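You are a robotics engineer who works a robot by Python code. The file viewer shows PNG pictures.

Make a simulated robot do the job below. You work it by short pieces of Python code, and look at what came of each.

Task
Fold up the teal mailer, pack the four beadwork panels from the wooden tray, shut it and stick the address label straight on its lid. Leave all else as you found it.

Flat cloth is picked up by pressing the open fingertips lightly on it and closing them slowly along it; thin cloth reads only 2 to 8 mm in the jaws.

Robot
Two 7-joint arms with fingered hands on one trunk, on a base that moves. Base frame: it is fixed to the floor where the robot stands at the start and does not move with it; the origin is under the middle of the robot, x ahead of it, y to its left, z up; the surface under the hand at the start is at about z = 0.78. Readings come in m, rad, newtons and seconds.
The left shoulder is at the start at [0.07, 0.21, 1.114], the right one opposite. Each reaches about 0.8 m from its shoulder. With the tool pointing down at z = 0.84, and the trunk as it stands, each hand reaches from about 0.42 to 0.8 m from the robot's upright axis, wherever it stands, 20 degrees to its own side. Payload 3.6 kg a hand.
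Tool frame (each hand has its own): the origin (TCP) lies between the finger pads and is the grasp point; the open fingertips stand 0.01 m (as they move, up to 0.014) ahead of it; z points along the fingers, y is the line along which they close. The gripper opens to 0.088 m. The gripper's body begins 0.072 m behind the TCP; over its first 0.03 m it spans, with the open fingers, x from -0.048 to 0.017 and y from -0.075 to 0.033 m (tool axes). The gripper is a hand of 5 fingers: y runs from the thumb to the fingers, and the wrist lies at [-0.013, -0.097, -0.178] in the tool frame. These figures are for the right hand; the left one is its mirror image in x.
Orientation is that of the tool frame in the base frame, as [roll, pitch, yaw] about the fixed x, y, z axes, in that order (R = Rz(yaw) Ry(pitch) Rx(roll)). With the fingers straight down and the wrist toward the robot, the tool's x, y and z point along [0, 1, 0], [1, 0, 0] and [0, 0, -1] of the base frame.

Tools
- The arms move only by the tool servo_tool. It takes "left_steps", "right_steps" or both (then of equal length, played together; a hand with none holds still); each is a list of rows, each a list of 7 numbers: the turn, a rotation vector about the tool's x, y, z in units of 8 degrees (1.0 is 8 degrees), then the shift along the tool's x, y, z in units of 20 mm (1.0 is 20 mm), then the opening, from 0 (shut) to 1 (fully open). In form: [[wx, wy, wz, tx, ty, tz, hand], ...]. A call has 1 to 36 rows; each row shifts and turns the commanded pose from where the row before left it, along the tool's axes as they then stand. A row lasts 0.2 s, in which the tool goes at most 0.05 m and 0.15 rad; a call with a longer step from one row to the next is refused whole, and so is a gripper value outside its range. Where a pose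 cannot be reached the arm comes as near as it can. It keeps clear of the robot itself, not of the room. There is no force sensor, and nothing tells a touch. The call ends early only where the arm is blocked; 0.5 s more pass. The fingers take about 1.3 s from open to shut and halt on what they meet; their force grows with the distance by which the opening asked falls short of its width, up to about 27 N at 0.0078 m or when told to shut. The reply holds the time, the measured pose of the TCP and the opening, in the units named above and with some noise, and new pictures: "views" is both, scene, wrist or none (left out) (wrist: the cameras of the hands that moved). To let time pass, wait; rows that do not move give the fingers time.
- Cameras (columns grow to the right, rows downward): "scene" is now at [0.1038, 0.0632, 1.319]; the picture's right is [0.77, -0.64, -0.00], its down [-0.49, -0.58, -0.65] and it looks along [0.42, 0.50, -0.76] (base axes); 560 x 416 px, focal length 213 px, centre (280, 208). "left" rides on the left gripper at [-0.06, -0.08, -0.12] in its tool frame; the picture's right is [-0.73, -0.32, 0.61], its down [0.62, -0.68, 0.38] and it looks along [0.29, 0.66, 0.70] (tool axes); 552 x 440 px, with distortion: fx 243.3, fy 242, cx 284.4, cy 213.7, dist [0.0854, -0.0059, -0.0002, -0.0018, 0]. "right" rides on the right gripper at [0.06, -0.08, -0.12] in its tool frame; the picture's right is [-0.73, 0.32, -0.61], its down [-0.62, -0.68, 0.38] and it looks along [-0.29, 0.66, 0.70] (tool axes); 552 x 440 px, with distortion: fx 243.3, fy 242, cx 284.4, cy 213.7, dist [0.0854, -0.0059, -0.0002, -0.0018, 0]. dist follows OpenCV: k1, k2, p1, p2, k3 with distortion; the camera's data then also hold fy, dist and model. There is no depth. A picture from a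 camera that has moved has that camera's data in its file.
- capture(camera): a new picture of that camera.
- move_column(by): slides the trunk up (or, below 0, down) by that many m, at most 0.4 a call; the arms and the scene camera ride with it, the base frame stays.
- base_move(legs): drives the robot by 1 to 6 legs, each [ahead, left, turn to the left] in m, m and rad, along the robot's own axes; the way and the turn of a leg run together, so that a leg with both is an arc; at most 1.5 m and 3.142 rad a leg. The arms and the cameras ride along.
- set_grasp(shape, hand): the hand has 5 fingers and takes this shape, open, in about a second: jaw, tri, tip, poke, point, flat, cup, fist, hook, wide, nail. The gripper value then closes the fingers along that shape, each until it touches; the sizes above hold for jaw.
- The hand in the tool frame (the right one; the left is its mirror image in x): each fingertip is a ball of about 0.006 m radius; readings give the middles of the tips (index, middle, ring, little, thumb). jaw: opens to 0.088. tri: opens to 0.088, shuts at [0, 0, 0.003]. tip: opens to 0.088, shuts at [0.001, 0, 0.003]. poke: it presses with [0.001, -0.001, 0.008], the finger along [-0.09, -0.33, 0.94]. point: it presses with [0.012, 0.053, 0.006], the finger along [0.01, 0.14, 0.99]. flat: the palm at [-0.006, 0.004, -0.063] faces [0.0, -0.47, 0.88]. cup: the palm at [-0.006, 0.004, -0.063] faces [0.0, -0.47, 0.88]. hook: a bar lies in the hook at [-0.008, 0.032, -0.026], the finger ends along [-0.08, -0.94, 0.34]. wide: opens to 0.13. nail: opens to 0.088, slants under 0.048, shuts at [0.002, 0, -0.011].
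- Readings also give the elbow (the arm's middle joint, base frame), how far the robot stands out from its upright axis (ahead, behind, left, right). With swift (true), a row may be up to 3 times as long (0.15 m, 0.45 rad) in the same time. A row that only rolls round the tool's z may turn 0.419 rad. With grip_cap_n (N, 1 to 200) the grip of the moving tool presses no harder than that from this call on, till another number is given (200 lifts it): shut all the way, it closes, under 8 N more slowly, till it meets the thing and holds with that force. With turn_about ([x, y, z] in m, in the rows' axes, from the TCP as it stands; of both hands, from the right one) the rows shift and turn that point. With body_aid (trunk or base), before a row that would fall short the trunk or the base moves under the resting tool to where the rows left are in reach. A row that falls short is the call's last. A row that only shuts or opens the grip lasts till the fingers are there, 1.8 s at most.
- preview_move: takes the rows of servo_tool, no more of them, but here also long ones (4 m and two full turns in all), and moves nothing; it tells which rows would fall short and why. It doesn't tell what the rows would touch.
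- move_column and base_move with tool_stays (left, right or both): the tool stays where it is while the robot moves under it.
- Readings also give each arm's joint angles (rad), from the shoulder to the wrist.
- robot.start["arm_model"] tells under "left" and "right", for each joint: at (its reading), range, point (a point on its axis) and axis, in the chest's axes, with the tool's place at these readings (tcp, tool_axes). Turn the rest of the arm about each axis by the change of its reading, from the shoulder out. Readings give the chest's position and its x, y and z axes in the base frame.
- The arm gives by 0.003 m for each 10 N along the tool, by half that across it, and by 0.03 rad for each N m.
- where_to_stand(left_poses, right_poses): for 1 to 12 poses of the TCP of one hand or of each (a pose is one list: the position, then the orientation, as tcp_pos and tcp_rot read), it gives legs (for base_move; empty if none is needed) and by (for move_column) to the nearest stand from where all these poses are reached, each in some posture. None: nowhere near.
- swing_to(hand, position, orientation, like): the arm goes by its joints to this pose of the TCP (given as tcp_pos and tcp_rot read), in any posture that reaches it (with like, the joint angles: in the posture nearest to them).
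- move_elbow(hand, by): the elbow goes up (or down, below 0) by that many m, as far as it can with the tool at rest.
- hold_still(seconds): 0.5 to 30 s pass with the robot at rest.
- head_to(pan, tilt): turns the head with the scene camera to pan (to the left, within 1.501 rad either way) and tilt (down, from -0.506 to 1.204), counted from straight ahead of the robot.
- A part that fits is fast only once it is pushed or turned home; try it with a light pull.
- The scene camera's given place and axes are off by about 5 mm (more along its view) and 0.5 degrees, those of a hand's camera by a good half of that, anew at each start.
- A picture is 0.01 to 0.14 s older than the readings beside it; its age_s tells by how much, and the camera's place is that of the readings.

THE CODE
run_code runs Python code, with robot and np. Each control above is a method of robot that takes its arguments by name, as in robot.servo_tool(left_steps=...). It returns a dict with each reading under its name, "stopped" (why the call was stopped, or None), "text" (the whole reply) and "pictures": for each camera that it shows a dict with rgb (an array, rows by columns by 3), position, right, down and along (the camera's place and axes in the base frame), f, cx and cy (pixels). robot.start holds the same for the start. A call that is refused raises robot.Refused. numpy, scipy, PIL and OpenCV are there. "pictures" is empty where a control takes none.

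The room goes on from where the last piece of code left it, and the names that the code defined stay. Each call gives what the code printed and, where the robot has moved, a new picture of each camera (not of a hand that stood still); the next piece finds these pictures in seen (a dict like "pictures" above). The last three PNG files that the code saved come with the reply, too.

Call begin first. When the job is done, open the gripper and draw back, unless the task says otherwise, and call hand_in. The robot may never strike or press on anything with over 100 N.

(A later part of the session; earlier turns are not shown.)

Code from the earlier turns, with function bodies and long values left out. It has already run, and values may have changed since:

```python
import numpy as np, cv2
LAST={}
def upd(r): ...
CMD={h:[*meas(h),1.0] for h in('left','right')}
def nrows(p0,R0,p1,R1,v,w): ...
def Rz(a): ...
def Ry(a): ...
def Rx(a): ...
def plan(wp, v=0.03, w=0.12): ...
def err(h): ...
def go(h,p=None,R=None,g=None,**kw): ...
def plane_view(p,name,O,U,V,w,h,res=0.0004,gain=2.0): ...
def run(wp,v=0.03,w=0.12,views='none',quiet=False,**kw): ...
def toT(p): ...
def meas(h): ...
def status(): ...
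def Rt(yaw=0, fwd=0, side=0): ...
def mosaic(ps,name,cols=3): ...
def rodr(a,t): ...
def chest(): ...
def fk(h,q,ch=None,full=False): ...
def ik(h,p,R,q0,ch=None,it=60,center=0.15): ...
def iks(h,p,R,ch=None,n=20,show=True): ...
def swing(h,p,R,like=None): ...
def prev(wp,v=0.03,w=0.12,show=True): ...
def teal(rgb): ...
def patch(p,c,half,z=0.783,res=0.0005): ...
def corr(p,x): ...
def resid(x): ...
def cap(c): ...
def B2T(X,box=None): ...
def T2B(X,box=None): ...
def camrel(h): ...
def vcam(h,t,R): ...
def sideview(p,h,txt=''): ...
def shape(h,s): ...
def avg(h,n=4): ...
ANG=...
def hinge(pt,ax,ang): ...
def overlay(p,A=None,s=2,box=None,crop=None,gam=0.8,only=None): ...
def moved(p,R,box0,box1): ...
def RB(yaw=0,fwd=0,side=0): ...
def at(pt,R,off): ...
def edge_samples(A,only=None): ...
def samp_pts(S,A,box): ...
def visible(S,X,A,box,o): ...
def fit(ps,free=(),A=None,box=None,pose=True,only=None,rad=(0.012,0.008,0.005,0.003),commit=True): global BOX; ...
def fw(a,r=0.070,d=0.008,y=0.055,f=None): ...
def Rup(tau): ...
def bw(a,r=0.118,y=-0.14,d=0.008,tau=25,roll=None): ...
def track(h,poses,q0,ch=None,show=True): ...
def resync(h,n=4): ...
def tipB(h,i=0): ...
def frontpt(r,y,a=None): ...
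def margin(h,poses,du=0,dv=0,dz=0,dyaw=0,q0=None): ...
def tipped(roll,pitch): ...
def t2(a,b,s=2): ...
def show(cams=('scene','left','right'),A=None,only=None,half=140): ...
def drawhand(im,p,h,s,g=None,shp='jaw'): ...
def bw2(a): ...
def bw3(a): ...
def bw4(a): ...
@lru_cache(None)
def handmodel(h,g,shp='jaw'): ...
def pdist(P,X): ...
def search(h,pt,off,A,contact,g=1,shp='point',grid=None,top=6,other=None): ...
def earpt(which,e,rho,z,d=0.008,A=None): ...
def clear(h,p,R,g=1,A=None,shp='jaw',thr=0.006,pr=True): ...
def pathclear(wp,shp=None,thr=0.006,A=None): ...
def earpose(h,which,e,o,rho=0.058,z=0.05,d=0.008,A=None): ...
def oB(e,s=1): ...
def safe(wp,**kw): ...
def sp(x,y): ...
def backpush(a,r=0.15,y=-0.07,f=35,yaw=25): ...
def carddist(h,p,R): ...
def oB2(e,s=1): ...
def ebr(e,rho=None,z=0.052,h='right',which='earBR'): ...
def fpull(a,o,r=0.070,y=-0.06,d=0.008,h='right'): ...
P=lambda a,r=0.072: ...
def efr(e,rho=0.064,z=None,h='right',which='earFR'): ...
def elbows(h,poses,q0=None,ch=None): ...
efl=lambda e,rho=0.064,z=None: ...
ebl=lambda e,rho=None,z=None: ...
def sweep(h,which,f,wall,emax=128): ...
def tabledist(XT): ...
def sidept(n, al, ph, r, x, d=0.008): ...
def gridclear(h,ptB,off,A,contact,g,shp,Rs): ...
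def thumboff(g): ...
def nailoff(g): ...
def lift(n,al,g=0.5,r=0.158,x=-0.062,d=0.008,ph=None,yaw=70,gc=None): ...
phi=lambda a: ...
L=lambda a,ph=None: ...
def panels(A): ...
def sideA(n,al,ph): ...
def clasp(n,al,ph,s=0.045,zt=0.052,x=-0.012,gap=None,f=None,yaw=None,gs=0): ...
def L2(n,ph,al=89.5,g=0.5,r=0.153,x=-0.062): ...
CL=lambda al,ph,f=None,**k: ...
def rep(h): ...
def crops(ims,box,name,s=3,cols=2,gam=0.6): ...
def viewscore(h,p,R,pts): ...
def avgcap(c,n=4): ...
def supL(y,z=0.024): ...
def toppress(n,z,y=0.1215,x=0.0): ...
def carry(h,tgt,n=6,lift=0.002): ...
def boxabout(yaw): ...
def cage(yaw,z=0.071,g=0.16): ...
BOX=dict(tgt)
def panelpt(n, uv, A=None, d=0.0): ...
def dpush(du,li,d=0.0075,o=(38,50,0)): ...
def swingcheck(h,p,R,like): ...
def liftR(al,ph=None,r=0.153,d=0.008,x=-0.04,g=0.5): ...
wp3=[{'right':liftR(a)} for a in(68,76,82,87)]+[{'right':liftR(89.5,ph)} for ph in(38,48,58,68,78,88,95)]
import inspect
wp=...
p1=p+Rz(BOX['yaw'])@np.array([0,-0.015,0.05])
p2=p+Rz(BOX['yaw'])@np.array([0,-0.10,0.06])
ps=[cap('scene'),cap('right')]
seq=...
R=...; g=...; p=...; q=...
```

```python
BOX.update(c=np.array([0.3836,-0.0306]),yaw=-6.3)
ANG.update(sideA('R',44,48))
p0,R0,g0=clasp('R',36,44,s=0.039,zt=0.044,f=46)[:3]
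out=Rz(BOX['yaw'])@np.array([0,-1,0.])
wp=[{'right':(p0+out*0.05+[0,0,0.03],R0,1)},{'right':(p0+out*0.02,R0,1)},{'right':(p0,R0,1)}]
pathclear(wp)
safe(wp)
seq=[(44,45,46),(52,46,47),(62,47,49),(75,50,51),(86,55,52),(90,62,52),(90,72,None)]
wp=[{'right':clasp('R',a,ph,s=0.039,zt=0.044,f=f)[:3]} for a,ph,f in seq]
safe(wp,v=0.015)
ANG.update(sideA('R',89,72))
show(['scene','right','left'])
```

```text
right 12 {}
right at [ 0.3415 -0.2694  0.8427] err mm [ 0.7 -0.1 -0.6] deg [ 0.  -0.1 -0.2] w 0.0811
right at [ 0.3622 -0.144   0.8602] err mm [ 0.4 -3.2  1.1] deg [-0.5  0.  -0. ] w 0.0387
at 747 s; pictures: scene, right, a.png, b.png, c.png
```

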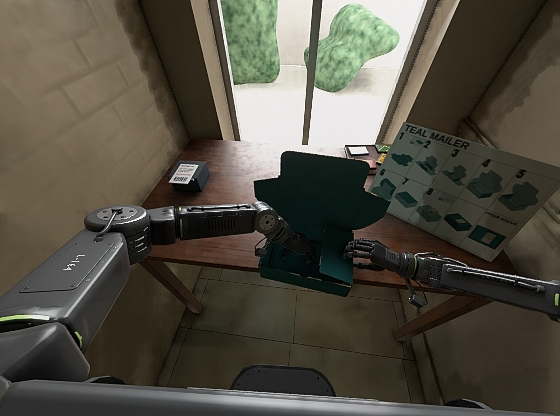

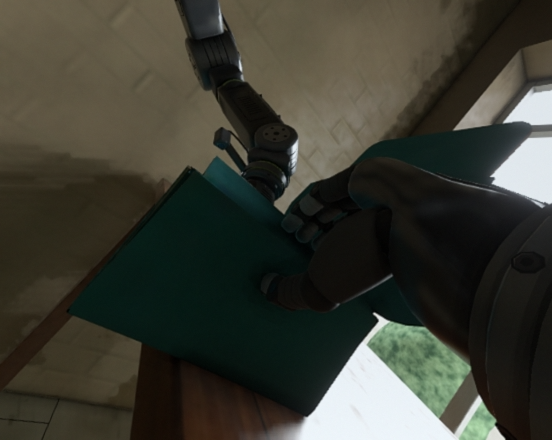

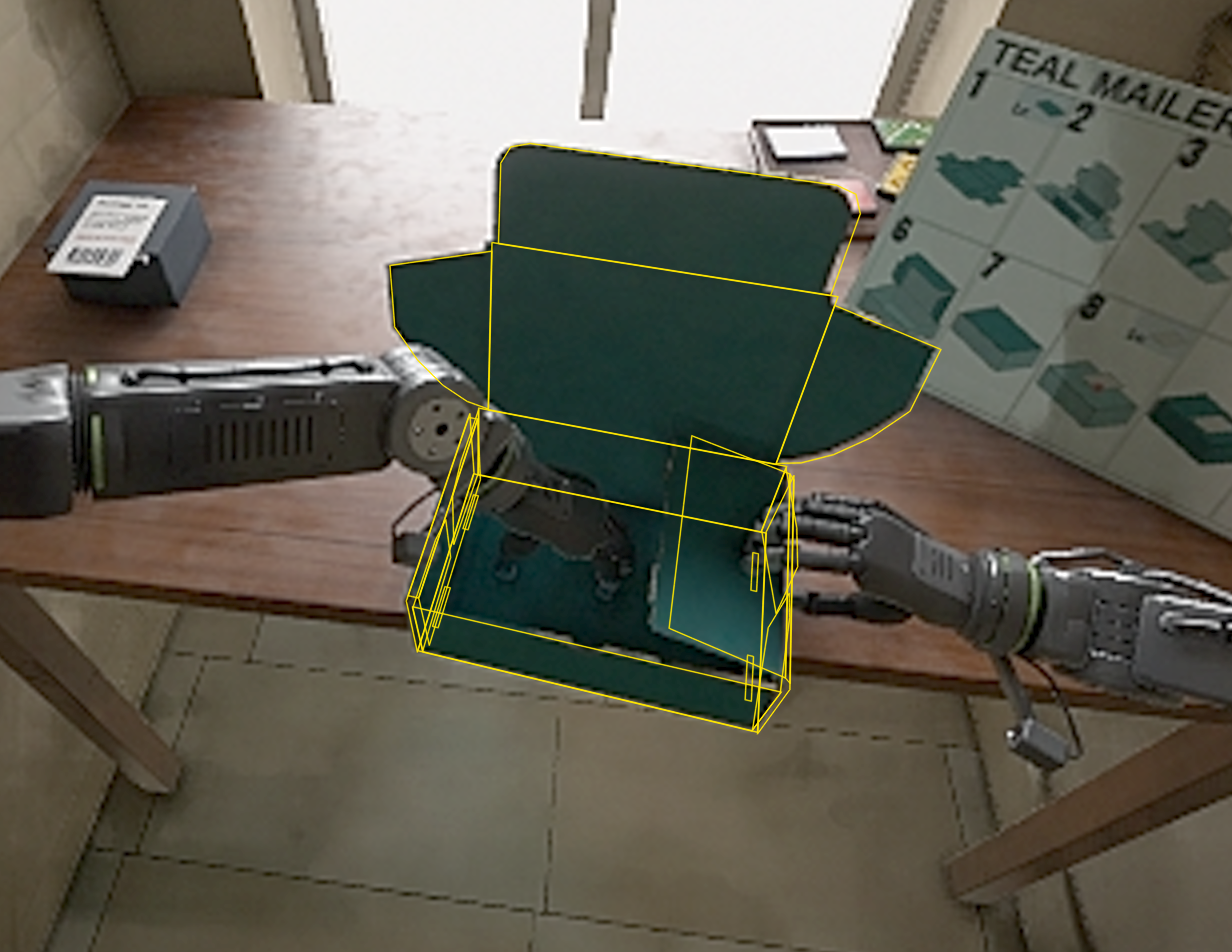

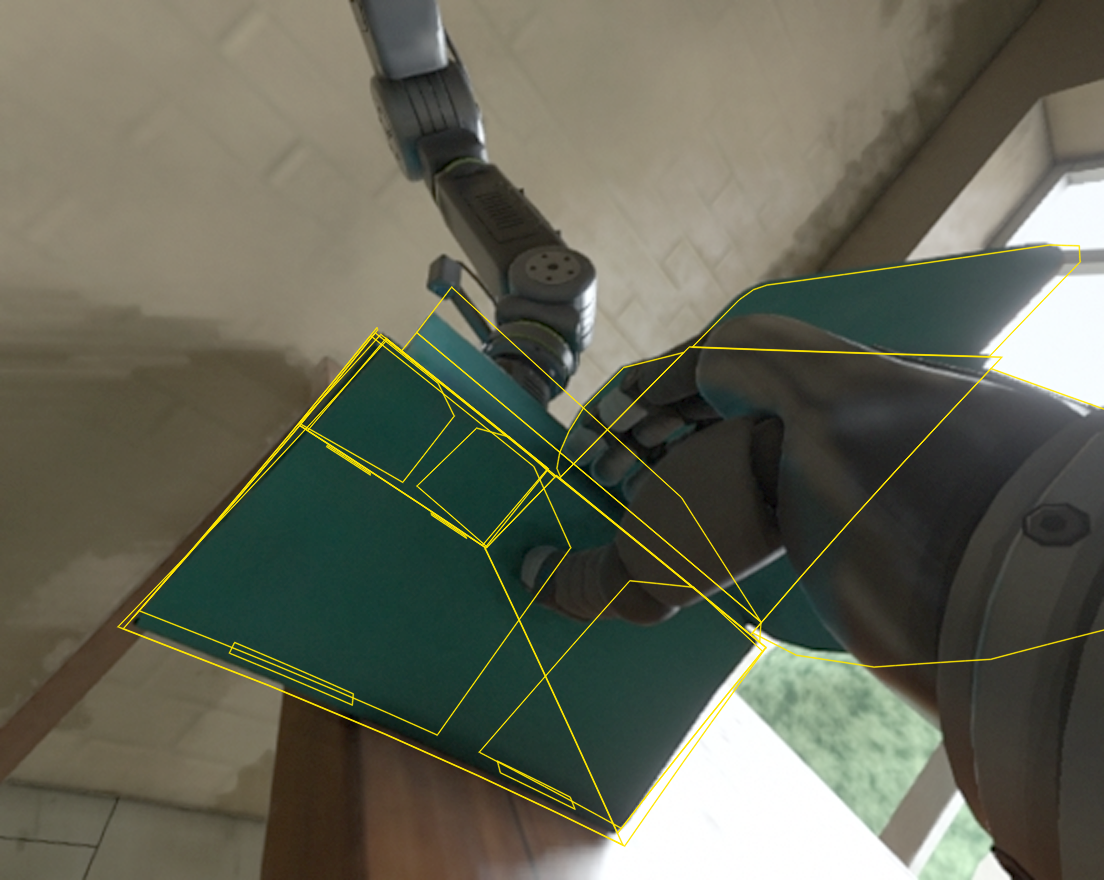

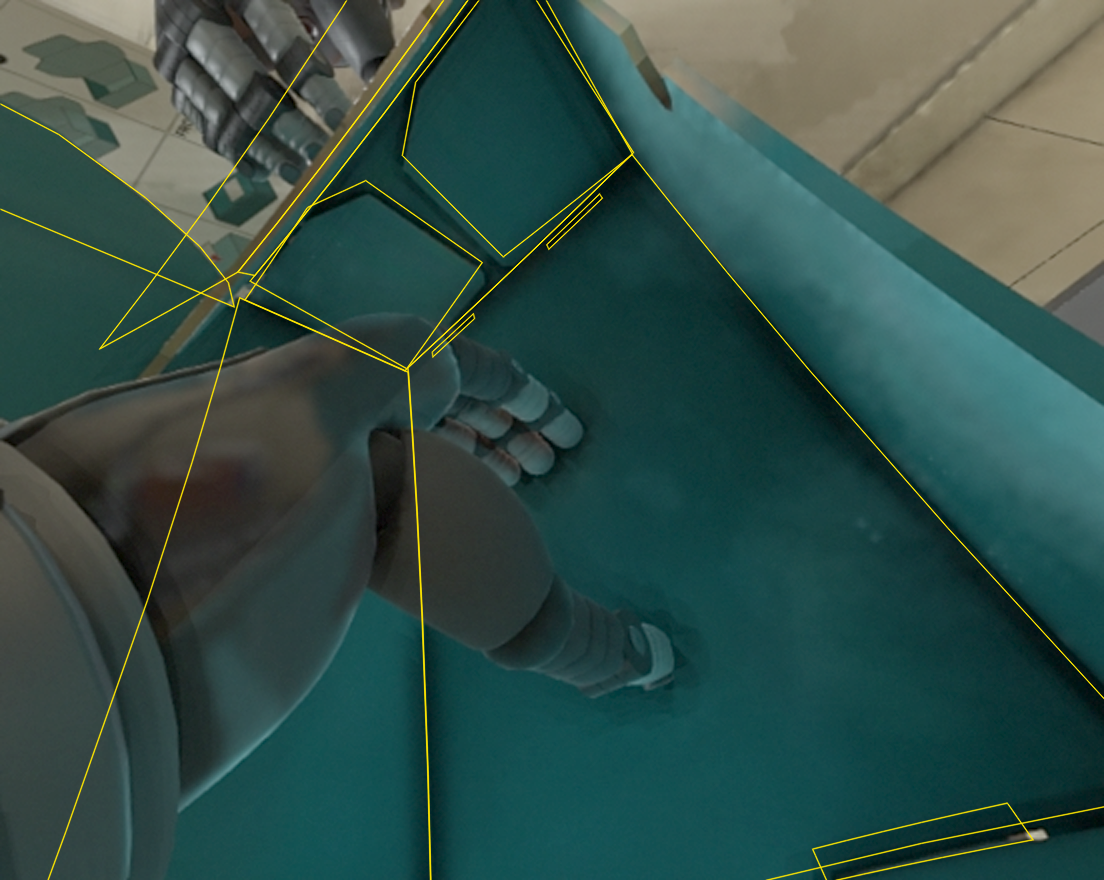

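```python
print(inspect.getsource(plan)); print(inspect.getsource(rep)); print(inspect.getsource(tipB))
print(CMD['right'][2])
print(LAST['text'])
r=upd(robot.hold_still(seconds=0.5))
rep('right');rep('left')
```

```text
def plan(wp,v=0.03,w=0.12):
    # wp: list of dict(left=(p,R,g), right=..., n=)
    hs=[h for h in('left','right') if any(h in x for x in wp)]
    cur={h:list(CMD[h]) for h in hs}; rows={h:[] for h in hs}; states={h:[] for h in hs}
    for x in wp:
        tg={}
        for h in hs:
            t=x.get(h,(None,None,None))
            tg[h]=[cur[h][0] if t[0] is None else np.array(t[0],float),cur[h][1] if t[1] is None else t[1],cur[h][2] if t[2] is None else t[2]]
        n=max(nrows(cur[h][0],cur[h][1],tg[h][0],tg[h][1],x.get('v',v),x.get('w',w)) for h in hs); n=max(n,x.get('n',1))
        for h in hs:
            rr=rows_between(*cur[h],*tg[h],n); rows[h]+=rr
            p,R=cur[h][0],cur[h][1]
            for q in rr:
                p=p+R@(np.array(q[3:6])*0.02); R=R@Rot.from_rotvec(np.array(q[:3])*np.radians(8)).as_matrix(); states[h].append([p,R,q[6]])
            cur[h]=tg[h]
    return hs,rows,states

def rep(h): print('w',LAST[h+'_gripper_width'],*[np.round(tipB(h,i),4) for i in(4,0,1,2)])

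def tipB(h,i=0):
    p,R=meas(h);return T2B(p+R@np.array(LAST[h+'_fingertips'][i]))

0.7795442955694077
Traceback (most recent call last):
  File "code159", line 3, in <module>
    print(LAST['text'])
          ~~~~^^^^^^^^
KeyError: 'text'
at 747 s; pictures: none, as the robot has not moved
```

```python
r=upd(robot.hold_still(seconds=0.5))
print(r['text'])
rep('right');rep('left')
hs,rows,states=plan([{'right':clasp('R',90,85,s=0.039,zt=0.044)[:3]}],0.015)
print(np.round(rows['right'],2))
```

```text
time: 747.6
left_tcp_pos: [0.3537, 0.1411, 0.7924]
left_tcp_rot: [3.14, -0.002, 0.349]
left_gripper_width: 0.0657
left_shape: jaw
left_fingertips: [[-0.0055, 0.0383, 0.0027], [0.0106, 0.036, 0.0038], [0.0226, 0.0385, -0.0004], [0.0366, 0.0405, -0.0121], [-0.0003, -0.0397, 0.0029]]
left_joint angles: [1.157, 0.414, -1.702, 1.503, 1.642, -0.726, -0.756]
left_elbow: [0.108, 0.3957, 1.07]
right_tcp_pos: [0.3899, -0.0035, 0.8606]
right_tcp_rot: [2.234, 0.003, -2.986]
right_gripper_width: 0.037
right_shape: jaw
right_fingertips: [[0.0047, 0.0251, 0.0038], [-0.0092, 0.0255, 0.0029], [-0.0236, 0.0205, -0.0001], [-0.0361, 0.0215, -0.011], [-0.0005, -0.0244, 0.0029]]
right_joint angles: [1.045, 1.143, -1.908, 1.646, 0.433, 0.913, 0.515]
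right_elbow: [0.3265, -0.365, 1.1048]
trunk travel left (down, up): [-0.728, 0.212]
robot x, y, heading: [-0.0589, -0.0284, 0.448]
stands out: [0.522, 0.267, 0.374, 0.548]
chest position: [-0.0591, -0.0257, 1.1899]
chest axes: [[0.9002, 0.4355, -0.0002], [-0.4355, 0.9002, 0.0012], [0.0007, -0.001, 1.0]]
head pan, tilt: [0.049, 0.85]
w 0.037 [-0.0091 -0.1267  0.0596] [-0.0113 -0.0952  0.098 ] [ 0.0025 -0.097   0.0989] [ 0.0163 -0.1039  0.0969]
w 0.0657 [-0.0107  0.0745  0.0094] [-0.0086 -0.0036  0.0098] [0.0072 0.0002 0.0087] [ 0.0193 -0.0012  0.0129]
[[ 0.66  0.19 -0.16 -0.03 -0.07  0.27  0.72]]
at 748 s; pictures: scene
```

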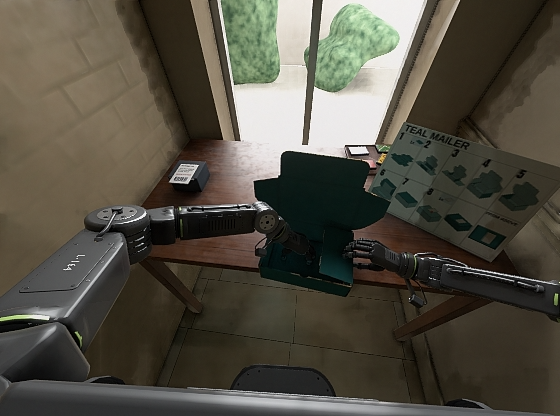

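```python
p,R,g=CMD['right']
r=run([{'right':(p,R,0.85),'n':4}])
r=upd(robot.hold_still(seconds=0.8))
rep('right');rep('left')
ps=[cap('scene'),cap('right'),cap('left')]
ANG.update(sideA('R',86,70))
fit(ps,['sideR','phiR'],commit=False)
show(['scene','right','left'])
```

```text
right at [ 0.3617 -0.1408  0.858 ] err mm [-0.1  0.  -1.1] deg [-0.3 -0.1 -0.1] w 0.0743
w 0.0747 [-0.0117 -0.138   0.0411] [-0.0119 -0.0814  0.1115] [ 0.0022 -0.0837  0.1103] [ 0.0157 -0.0868  0.1132]
w 0.0658 [-0.0104  0.0747  0.0094] [-0.0086 -0.0034  0.0098] [0.0072 0.0003 0.0087] [ 0.0194 -0.0011  0.0129]
fit [ 0.3844 -0.0271] -6.39 {'sideR': np.float64(87.5), 'phiR': np.float64(70.8)} n [213, 109, 125] med 0.51
at 751 s; pictures: scene, right, a.png, b.png, c.png
```

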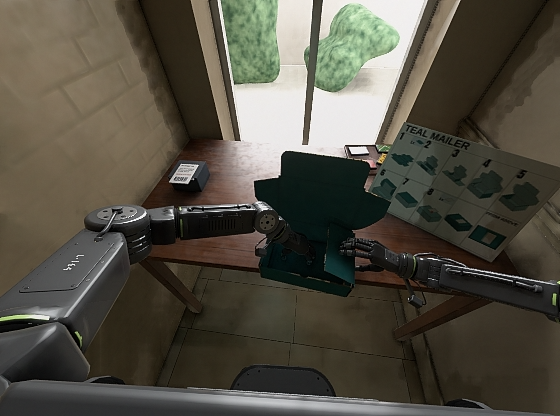

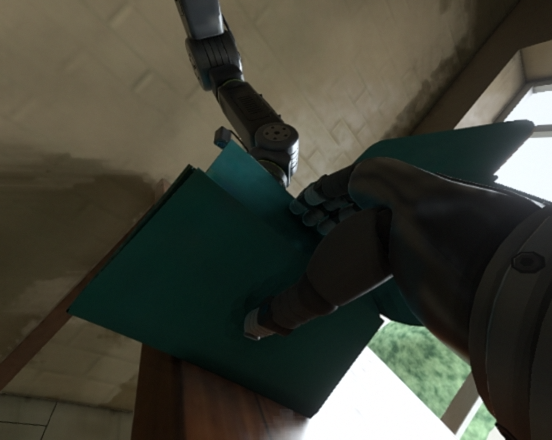

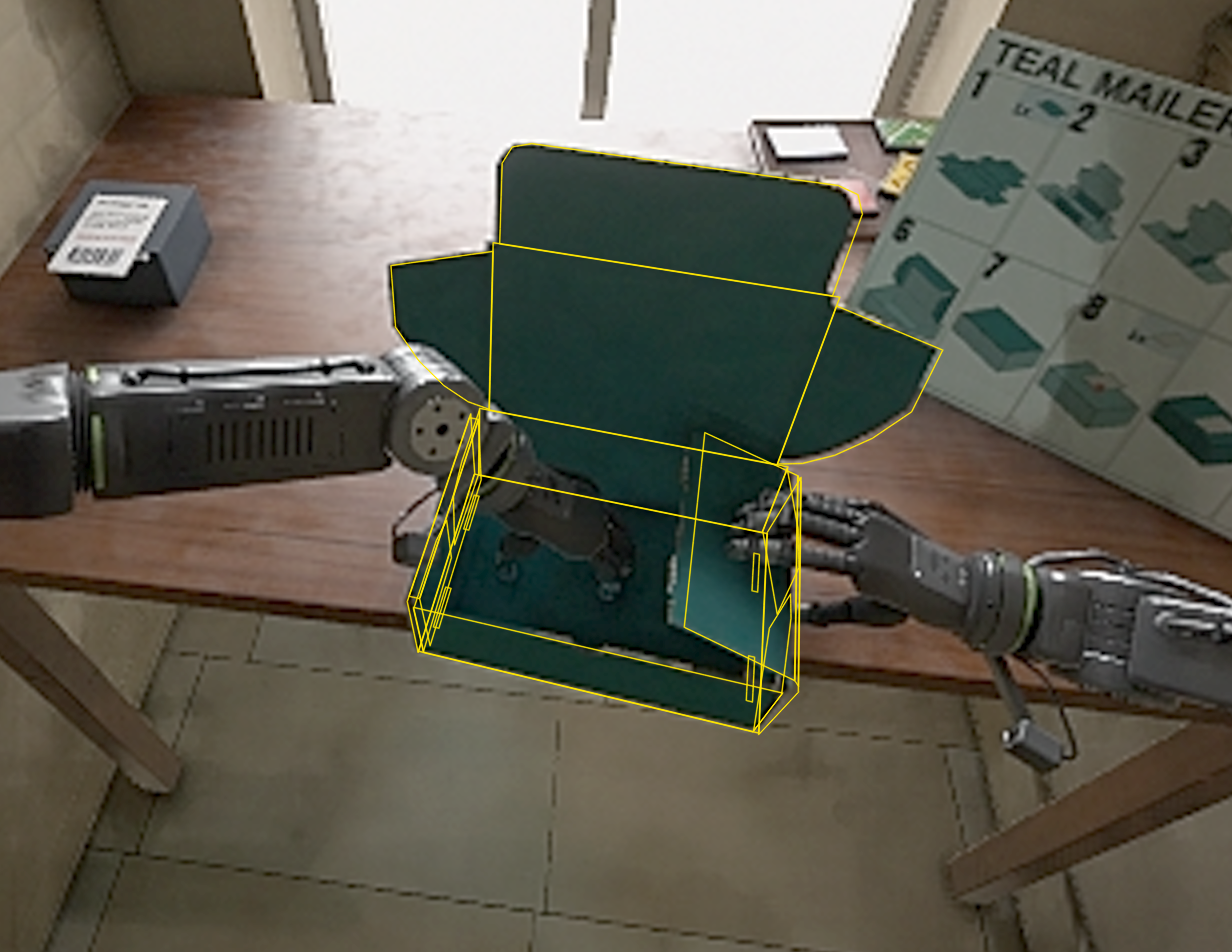

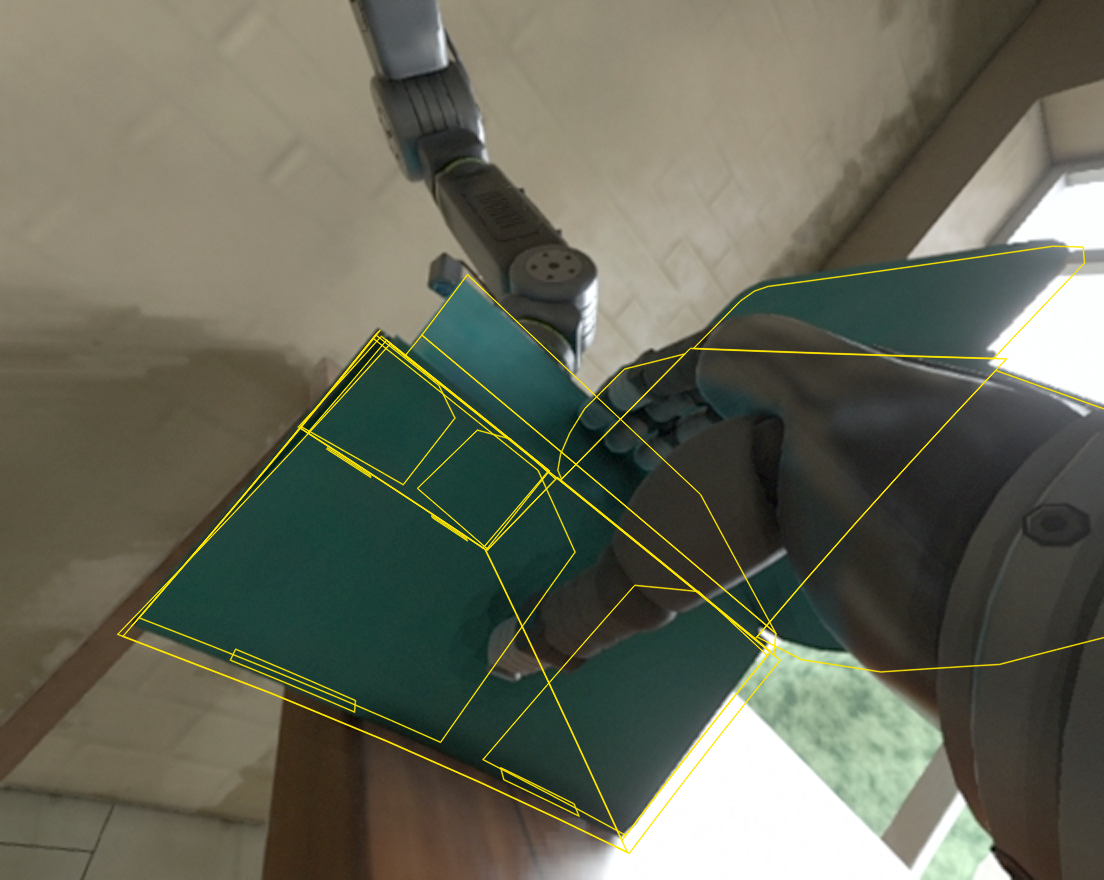

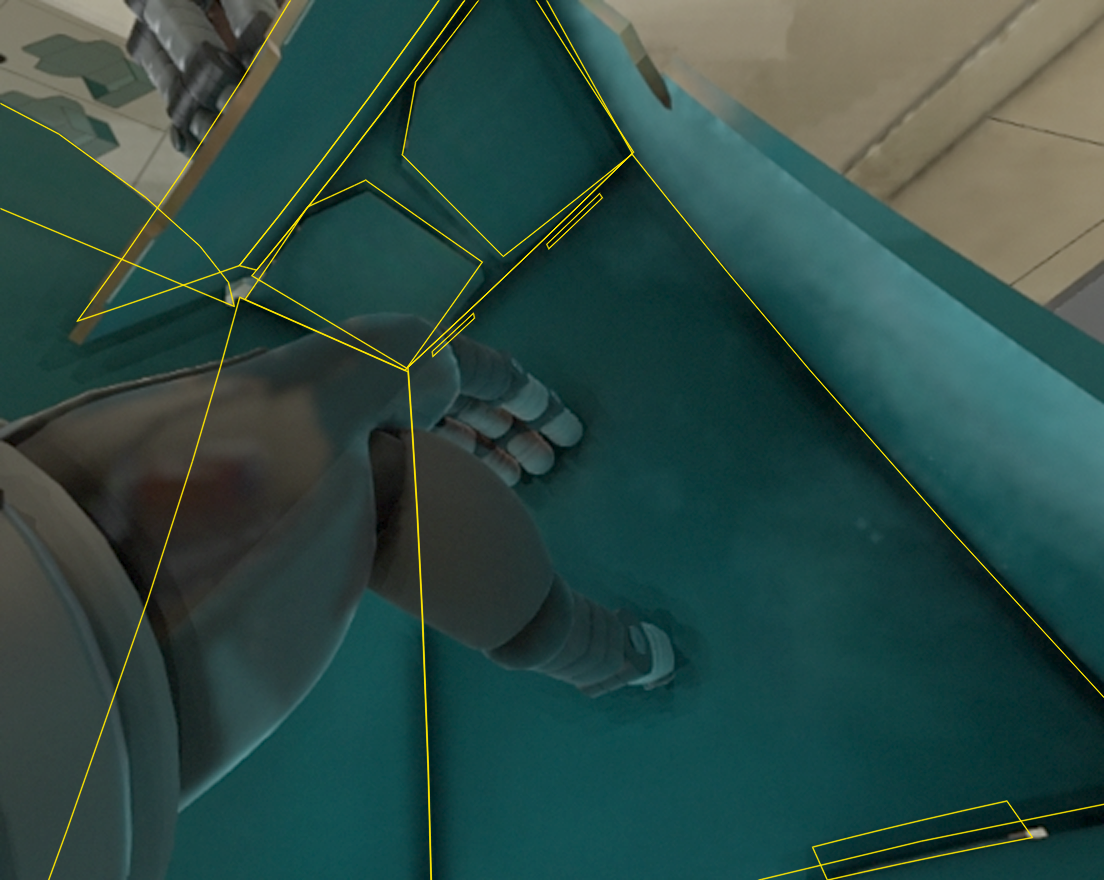

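```python
BOX.update(c=np.array([0.3840,-0.0271]),yaw=-6.35)
wp=[]
for ph,gap,zt in [(76,0.007,0.040),(88,0.007,0.040),(100,0.007,0.042),(112,0.006,0.043),(124,0.005,0.044)]:
    p,R,g,ff=clasp('R',90,ph,s=0.041,zt=zt,gap=gap,x=-0.010);print(ph,round(g,2),round(ff));wp.append({'right':(p,R,g),'n':2})
safe(wp,v=0.015)
rep('right');rep('left')
ANG.update(sideA('R',89,124))
show(['scene','right','left'])
```

```text
76 0.86 49
88 0.81 43
100 0.74 36
112 0.66 30
124 0.58 24
right at [ 0.3689 -0.135   0.8404] err mm [ 2.   0.3 -0.1] deg [ 0.1 -0.2  0.1] w 0.0528
w 0.0528 [-0.0023 -0.137   0.0445] [-0.0072 -0.0787  0.0707] [ 0.006  -0.0782  0.0701] [ 0.019  -0.0796  0.073 ]
w 0.0659 [-0.0106  0.0713  0.0094] [-0.0087 -0.0068  0.0098] [ 0.0057 -0.0035  0.0094] [ 0.0193 -0.0045  0.0129]
at 754 s; pictures: scene, right, a.png, b.png, c.png
```

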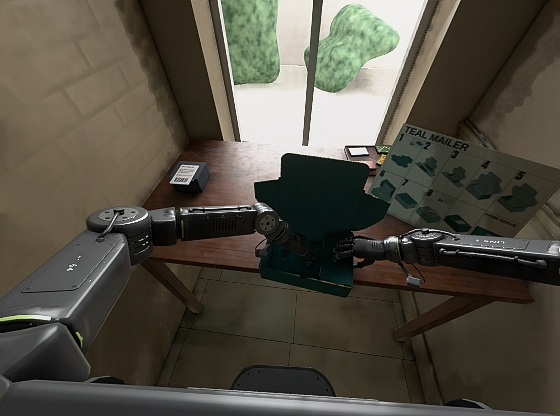

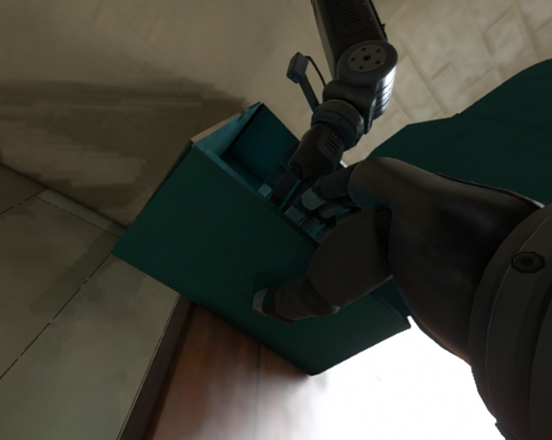

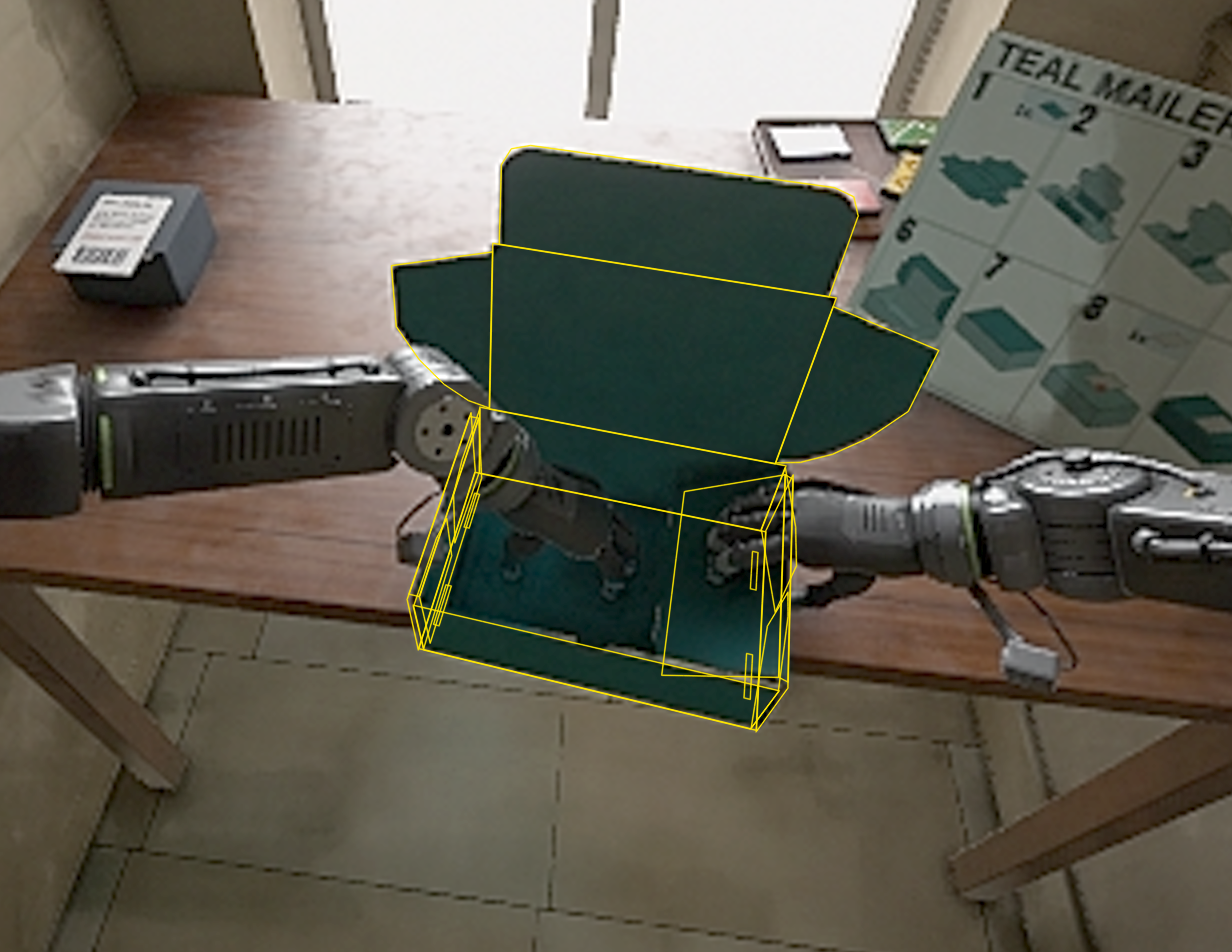

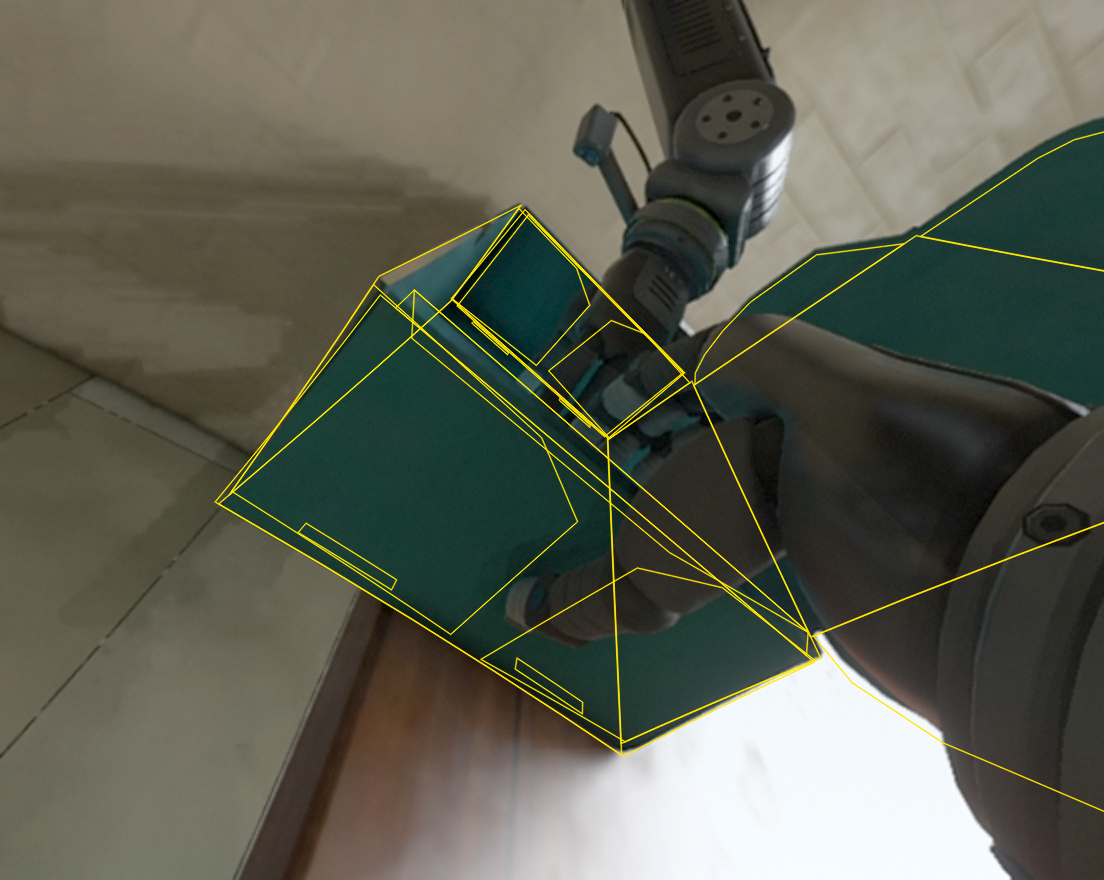

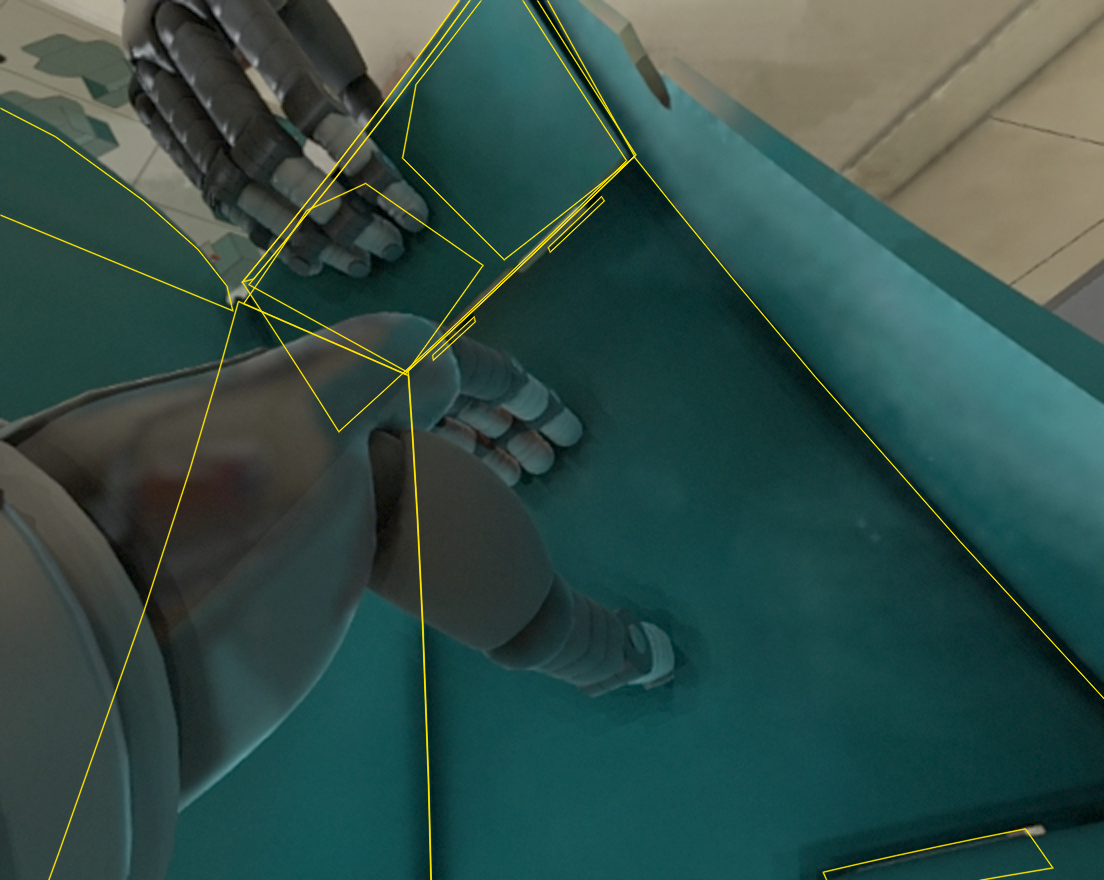

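```python
wp=[]
for ph,gap,zt in [(136,0.003,0.043),(148,0.001,0.042),(158,0.0,0.042),(166,0.0,0.042)]:
    p,R,g,ff=clasp('R',90,ph,s=0.041,zt=zt,gap=gap,x=-0.010);print(ph,round(g,2),round(ff),end='');wp.append({'right':(p,R,g),'n':2})
    clear('right',p,R,g,sideA('R',90,ph))
safe(wp,v=0.015)
r=upd(robot.hold_still(seconds=0.7))
rep('right');rep('left')
ANG.update(sideA('R',89,166))
show(['scene','right','left'])
```

```text
136 0.49 19    {'thumb-earFR': 0, 'middle-inR': 0, 'index-inR': 0, 'ring-inR': 1, 'thumb-sideR': 3}
148 0.38 15    {'thumb-earFR': -2, 'ring-inR': 0, 'middle-inR': 0, 'index-inR': 0, 'thumb-sideR': 1, 'thenar-sideR': 5, 'thenar-stripR': 5, 'little-inR': 5}
158 0.3 10    {'thumb-earFR': -3, 'thumb-sideR': 0, 'ring-inR': 0, 'middle-inR': 0, 'index-inR': 0, 'thenar-sideR': 3, 'thenar-stripR': 3, 'little-inR': 3}
166 0.24 6    {'thumb-earFR': -3, 'thumb-sideR': 0, 'ring-inR': 0, 'middle-inR': 0, 'index-inR': 0, 'thenar-sideR': 1, 'thenar-stripR': 1, 'little-inR': 2, 'thumb-stripR': 6, 'thenar-inR': 6}
right at [ 0.3672 -0.1421  0.8264] err mm [ 1.   0.1 -1.3] deg [ 0.  -0.2 -0. ] w 0.0254
w 0.021 [-0.0048 -0.13    0.0429] [-0.0093 -0.1     0.045 ] [ 0.0054 -0.0998  0.0462] [ 0.0191 -0.0982  0.0489]
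w 0.066 [-0.0105  0.0711  0.0094] [-0.0086 -0.0071  0.0098] [ 0.0057 -0.0037  0.0094] [ 0.0194 -0.0047  0.0129]
at 756 s; pictures: scene, right, a.png, b.png, c.png
```

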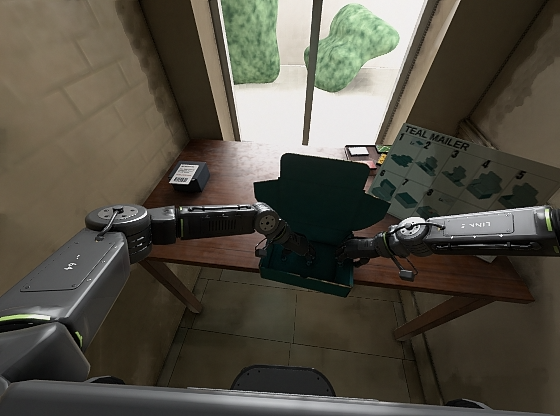

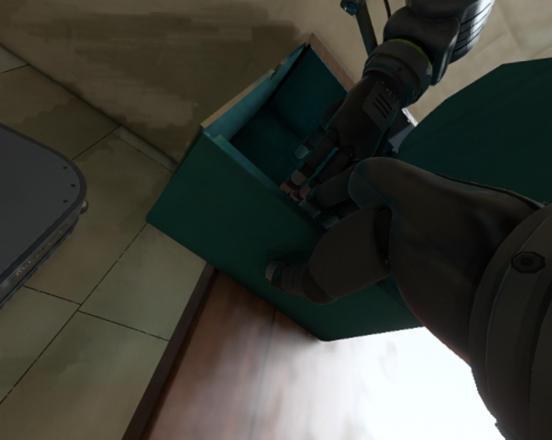

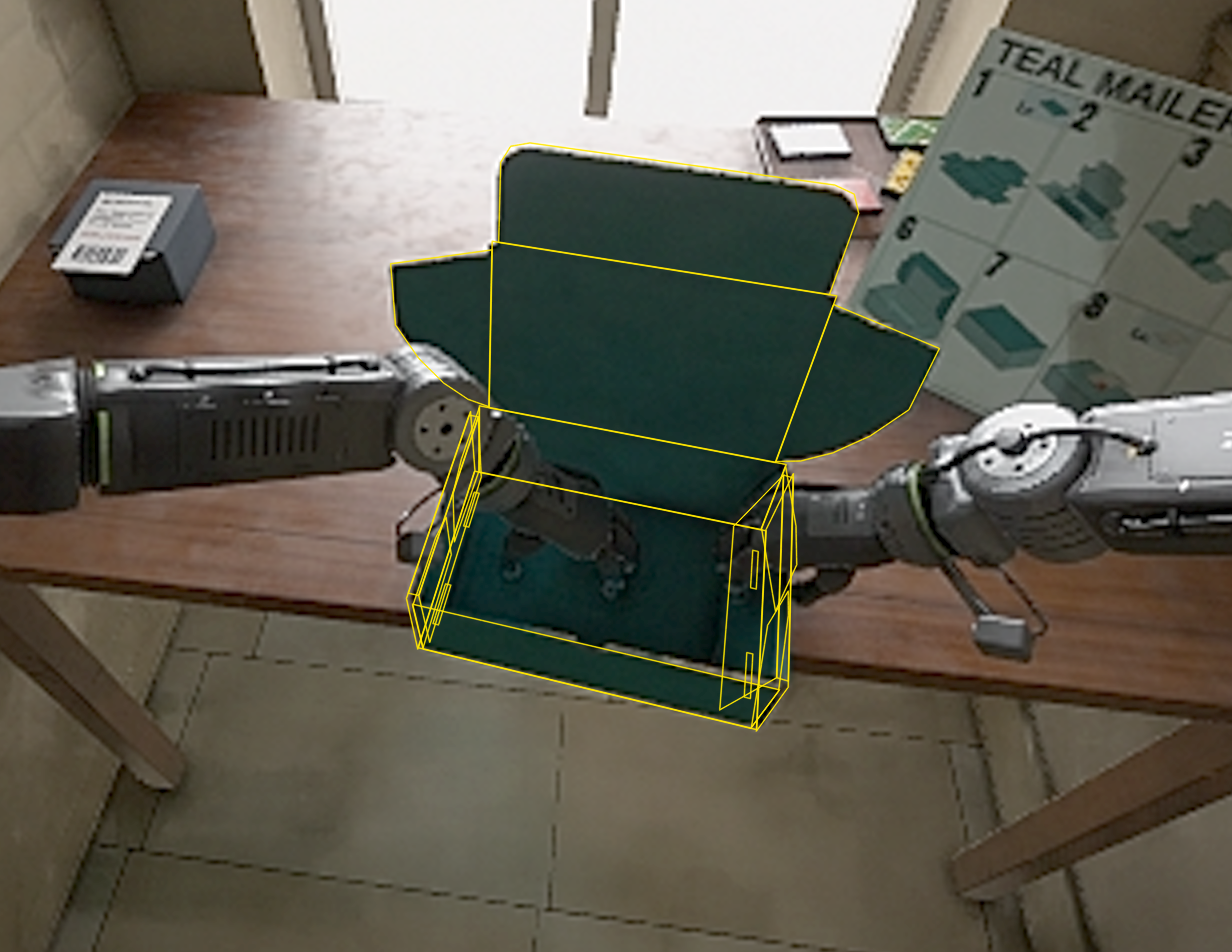

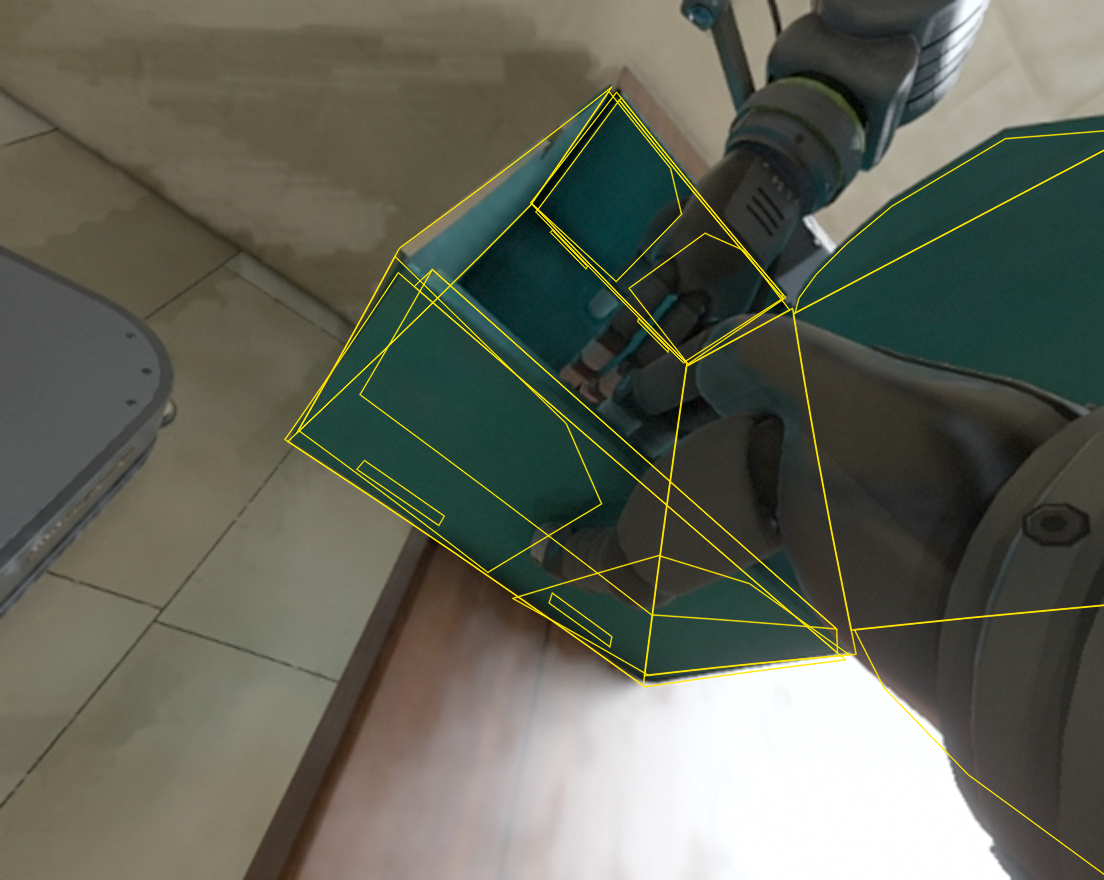

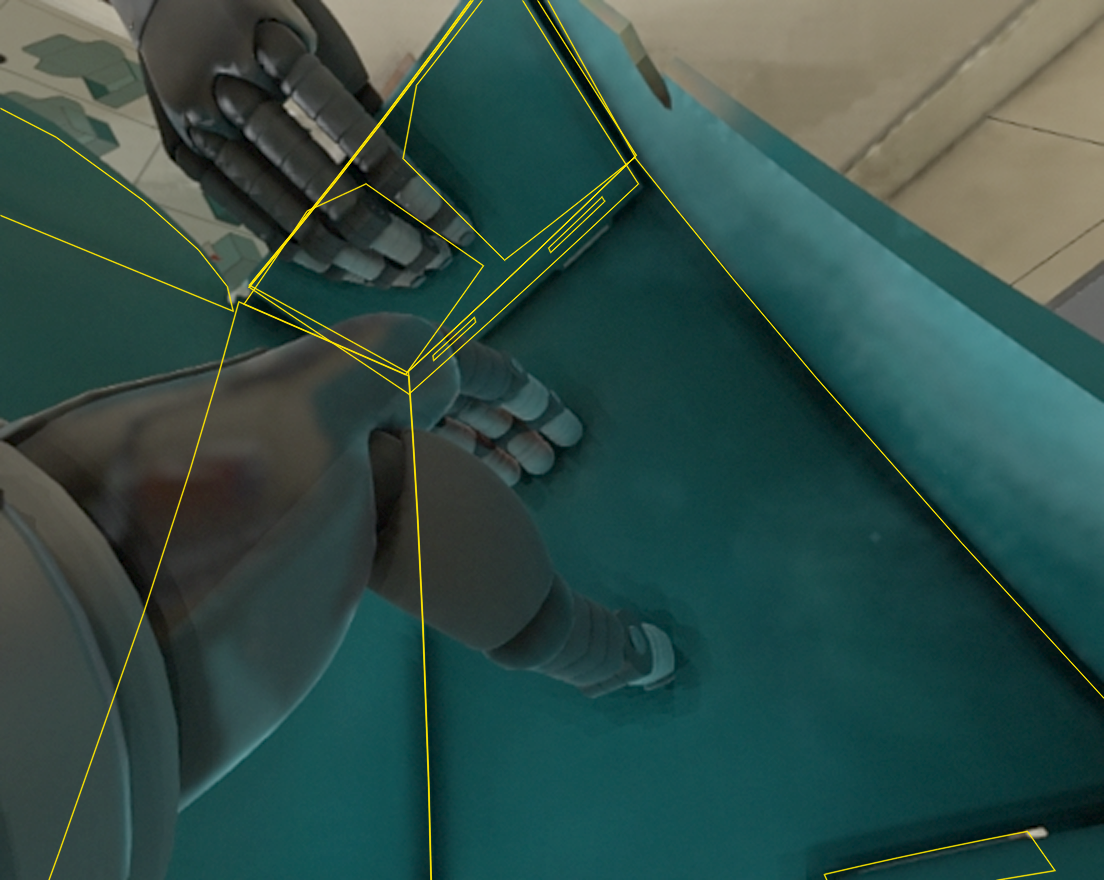

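```python
def thumbpose(w,fwd,z,y=-0.1315,x=-0.005):
    R=RB(90,fwd);return at(B2T([x,y,z]),R,np.array([0,-(0.006+w/2),0.003])),R
wp=[{'right':(*thumbpose(0.018,10,0.044),0.1),'n':2},{'right':(*thumbpose(0.014,14,0.046),0.0),'n':3}]
safe(wp,v=0.01,w=0.05)
r=upd(robot.hold_still(seconds=0.7))
rep('right');rep('left');print(err('right'))
ANG.update(sideA('R',89,176))
ims=[avgcap('left',3)['rgb']]
crops(ims,(140,40,340,220),'d.png',5,1,0.6)
show(['right'])
```

```text
right at [ 0.3682 -0.1445  0.8283] err mm [ 2.4  0.9 -3.8] deg [-0.6 -0.1  0.5] w 0.0151
w 0.0149 [-0.0047 -0.1282  0.0448] [-0.0066 -0.1067  0.0488] [ 0.0064 -0.1062  0.0493] [ 0.0189 -0.1053  0.0518]
w 0.0659 [-0.0102  0.071   0.0094] [-0.0081 -0.0072  0.0098] [ 0.0062 -0.0038  0.0094] [ 0.0198 -0.0047  0.0129]
(array([ 0.0023404 ,  0.0005739 , -0.00375587]), array([-0.01012596, -0.00293165,  0.00688235]))
Traceback (most recent call last):
  File "code164", line 9, in <module>
    crops(ims,(140,40,340,220),'d.png',5,1,0.6)
    ~~~~~^^^^^^^^^^^^^^^^^^^^^^^^^^^^^^^^^^^^^^
  File "code126", line 6, in crops
    T_=[np.array(Image.fromarray((255*(p['rgb']/255.)**gam).astype('uint8')).crop(box).resize(((box[2]-box[0])*s,(box[3]-box[1])*s),Image.BICUBIC)) for p in ims]
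                                       ~^^^^^^^
IndexError: only integers, slices (`:`), ellipsis (`...`), numpy.newaxis (`None`) and integer or boolean arrays are valid indices
at 759 s; pictures: scene, right
```

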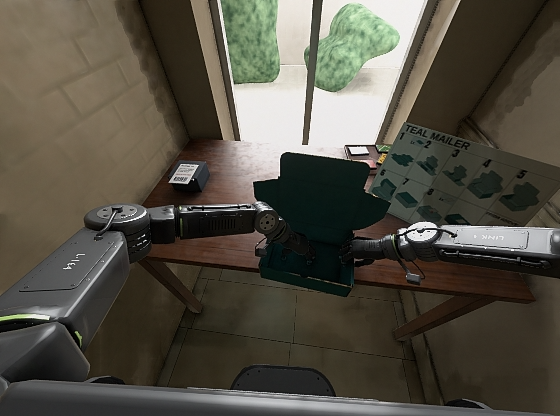

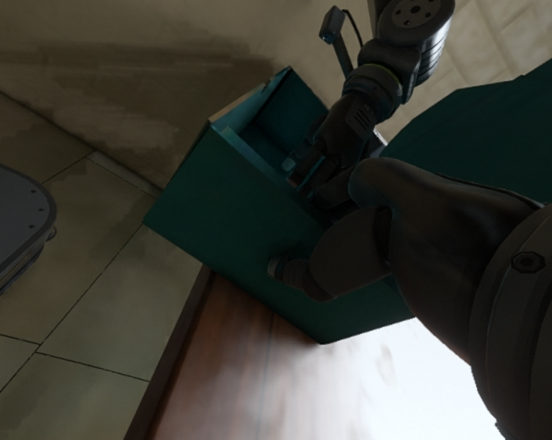

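```python
i0=avgcap('left',3)
wp=[{'right':(*thumbpose(0.012,20,0.046,-0.130),0.0),'n':3}]
safe(wp,v=0.01,w=0.05)
r=upd(robot.hold_still(seconds=0.5))
rep('right');rep('left');print(err('right'))
i1=avgcap('left',3)
crops([i0,i1],(170,50,340,200),'d.png',4,2,0.55)
```

```text
right at [ 0.367  -0.1472  0.8303] err mm [ 1.2 -1.6 -2.6] deg [-0.5  0.1  0.1] w 0.0131
w 0.0087 [-0.0034 -0.1293  0.0472] [-0.0042 -0.1147  0.0508] [ 0.0049 -0.1123  0.0521] [ 0.0185 -0.1128  0.0555]
w 0.0658 [-0.0098  0.0702  0.0076] [-0.0073 -0.008   0.0089] [ 0.0082 -0.0045  0.0086] [ 0.0207 -0.0056  0.012 ]
(array([ 0.00114382, -0.00160892, -0.00222332]), array([-0.00643416,  0.00070983,  0.00190191]))
at 762 s; pictures: scene, right, d.png
```

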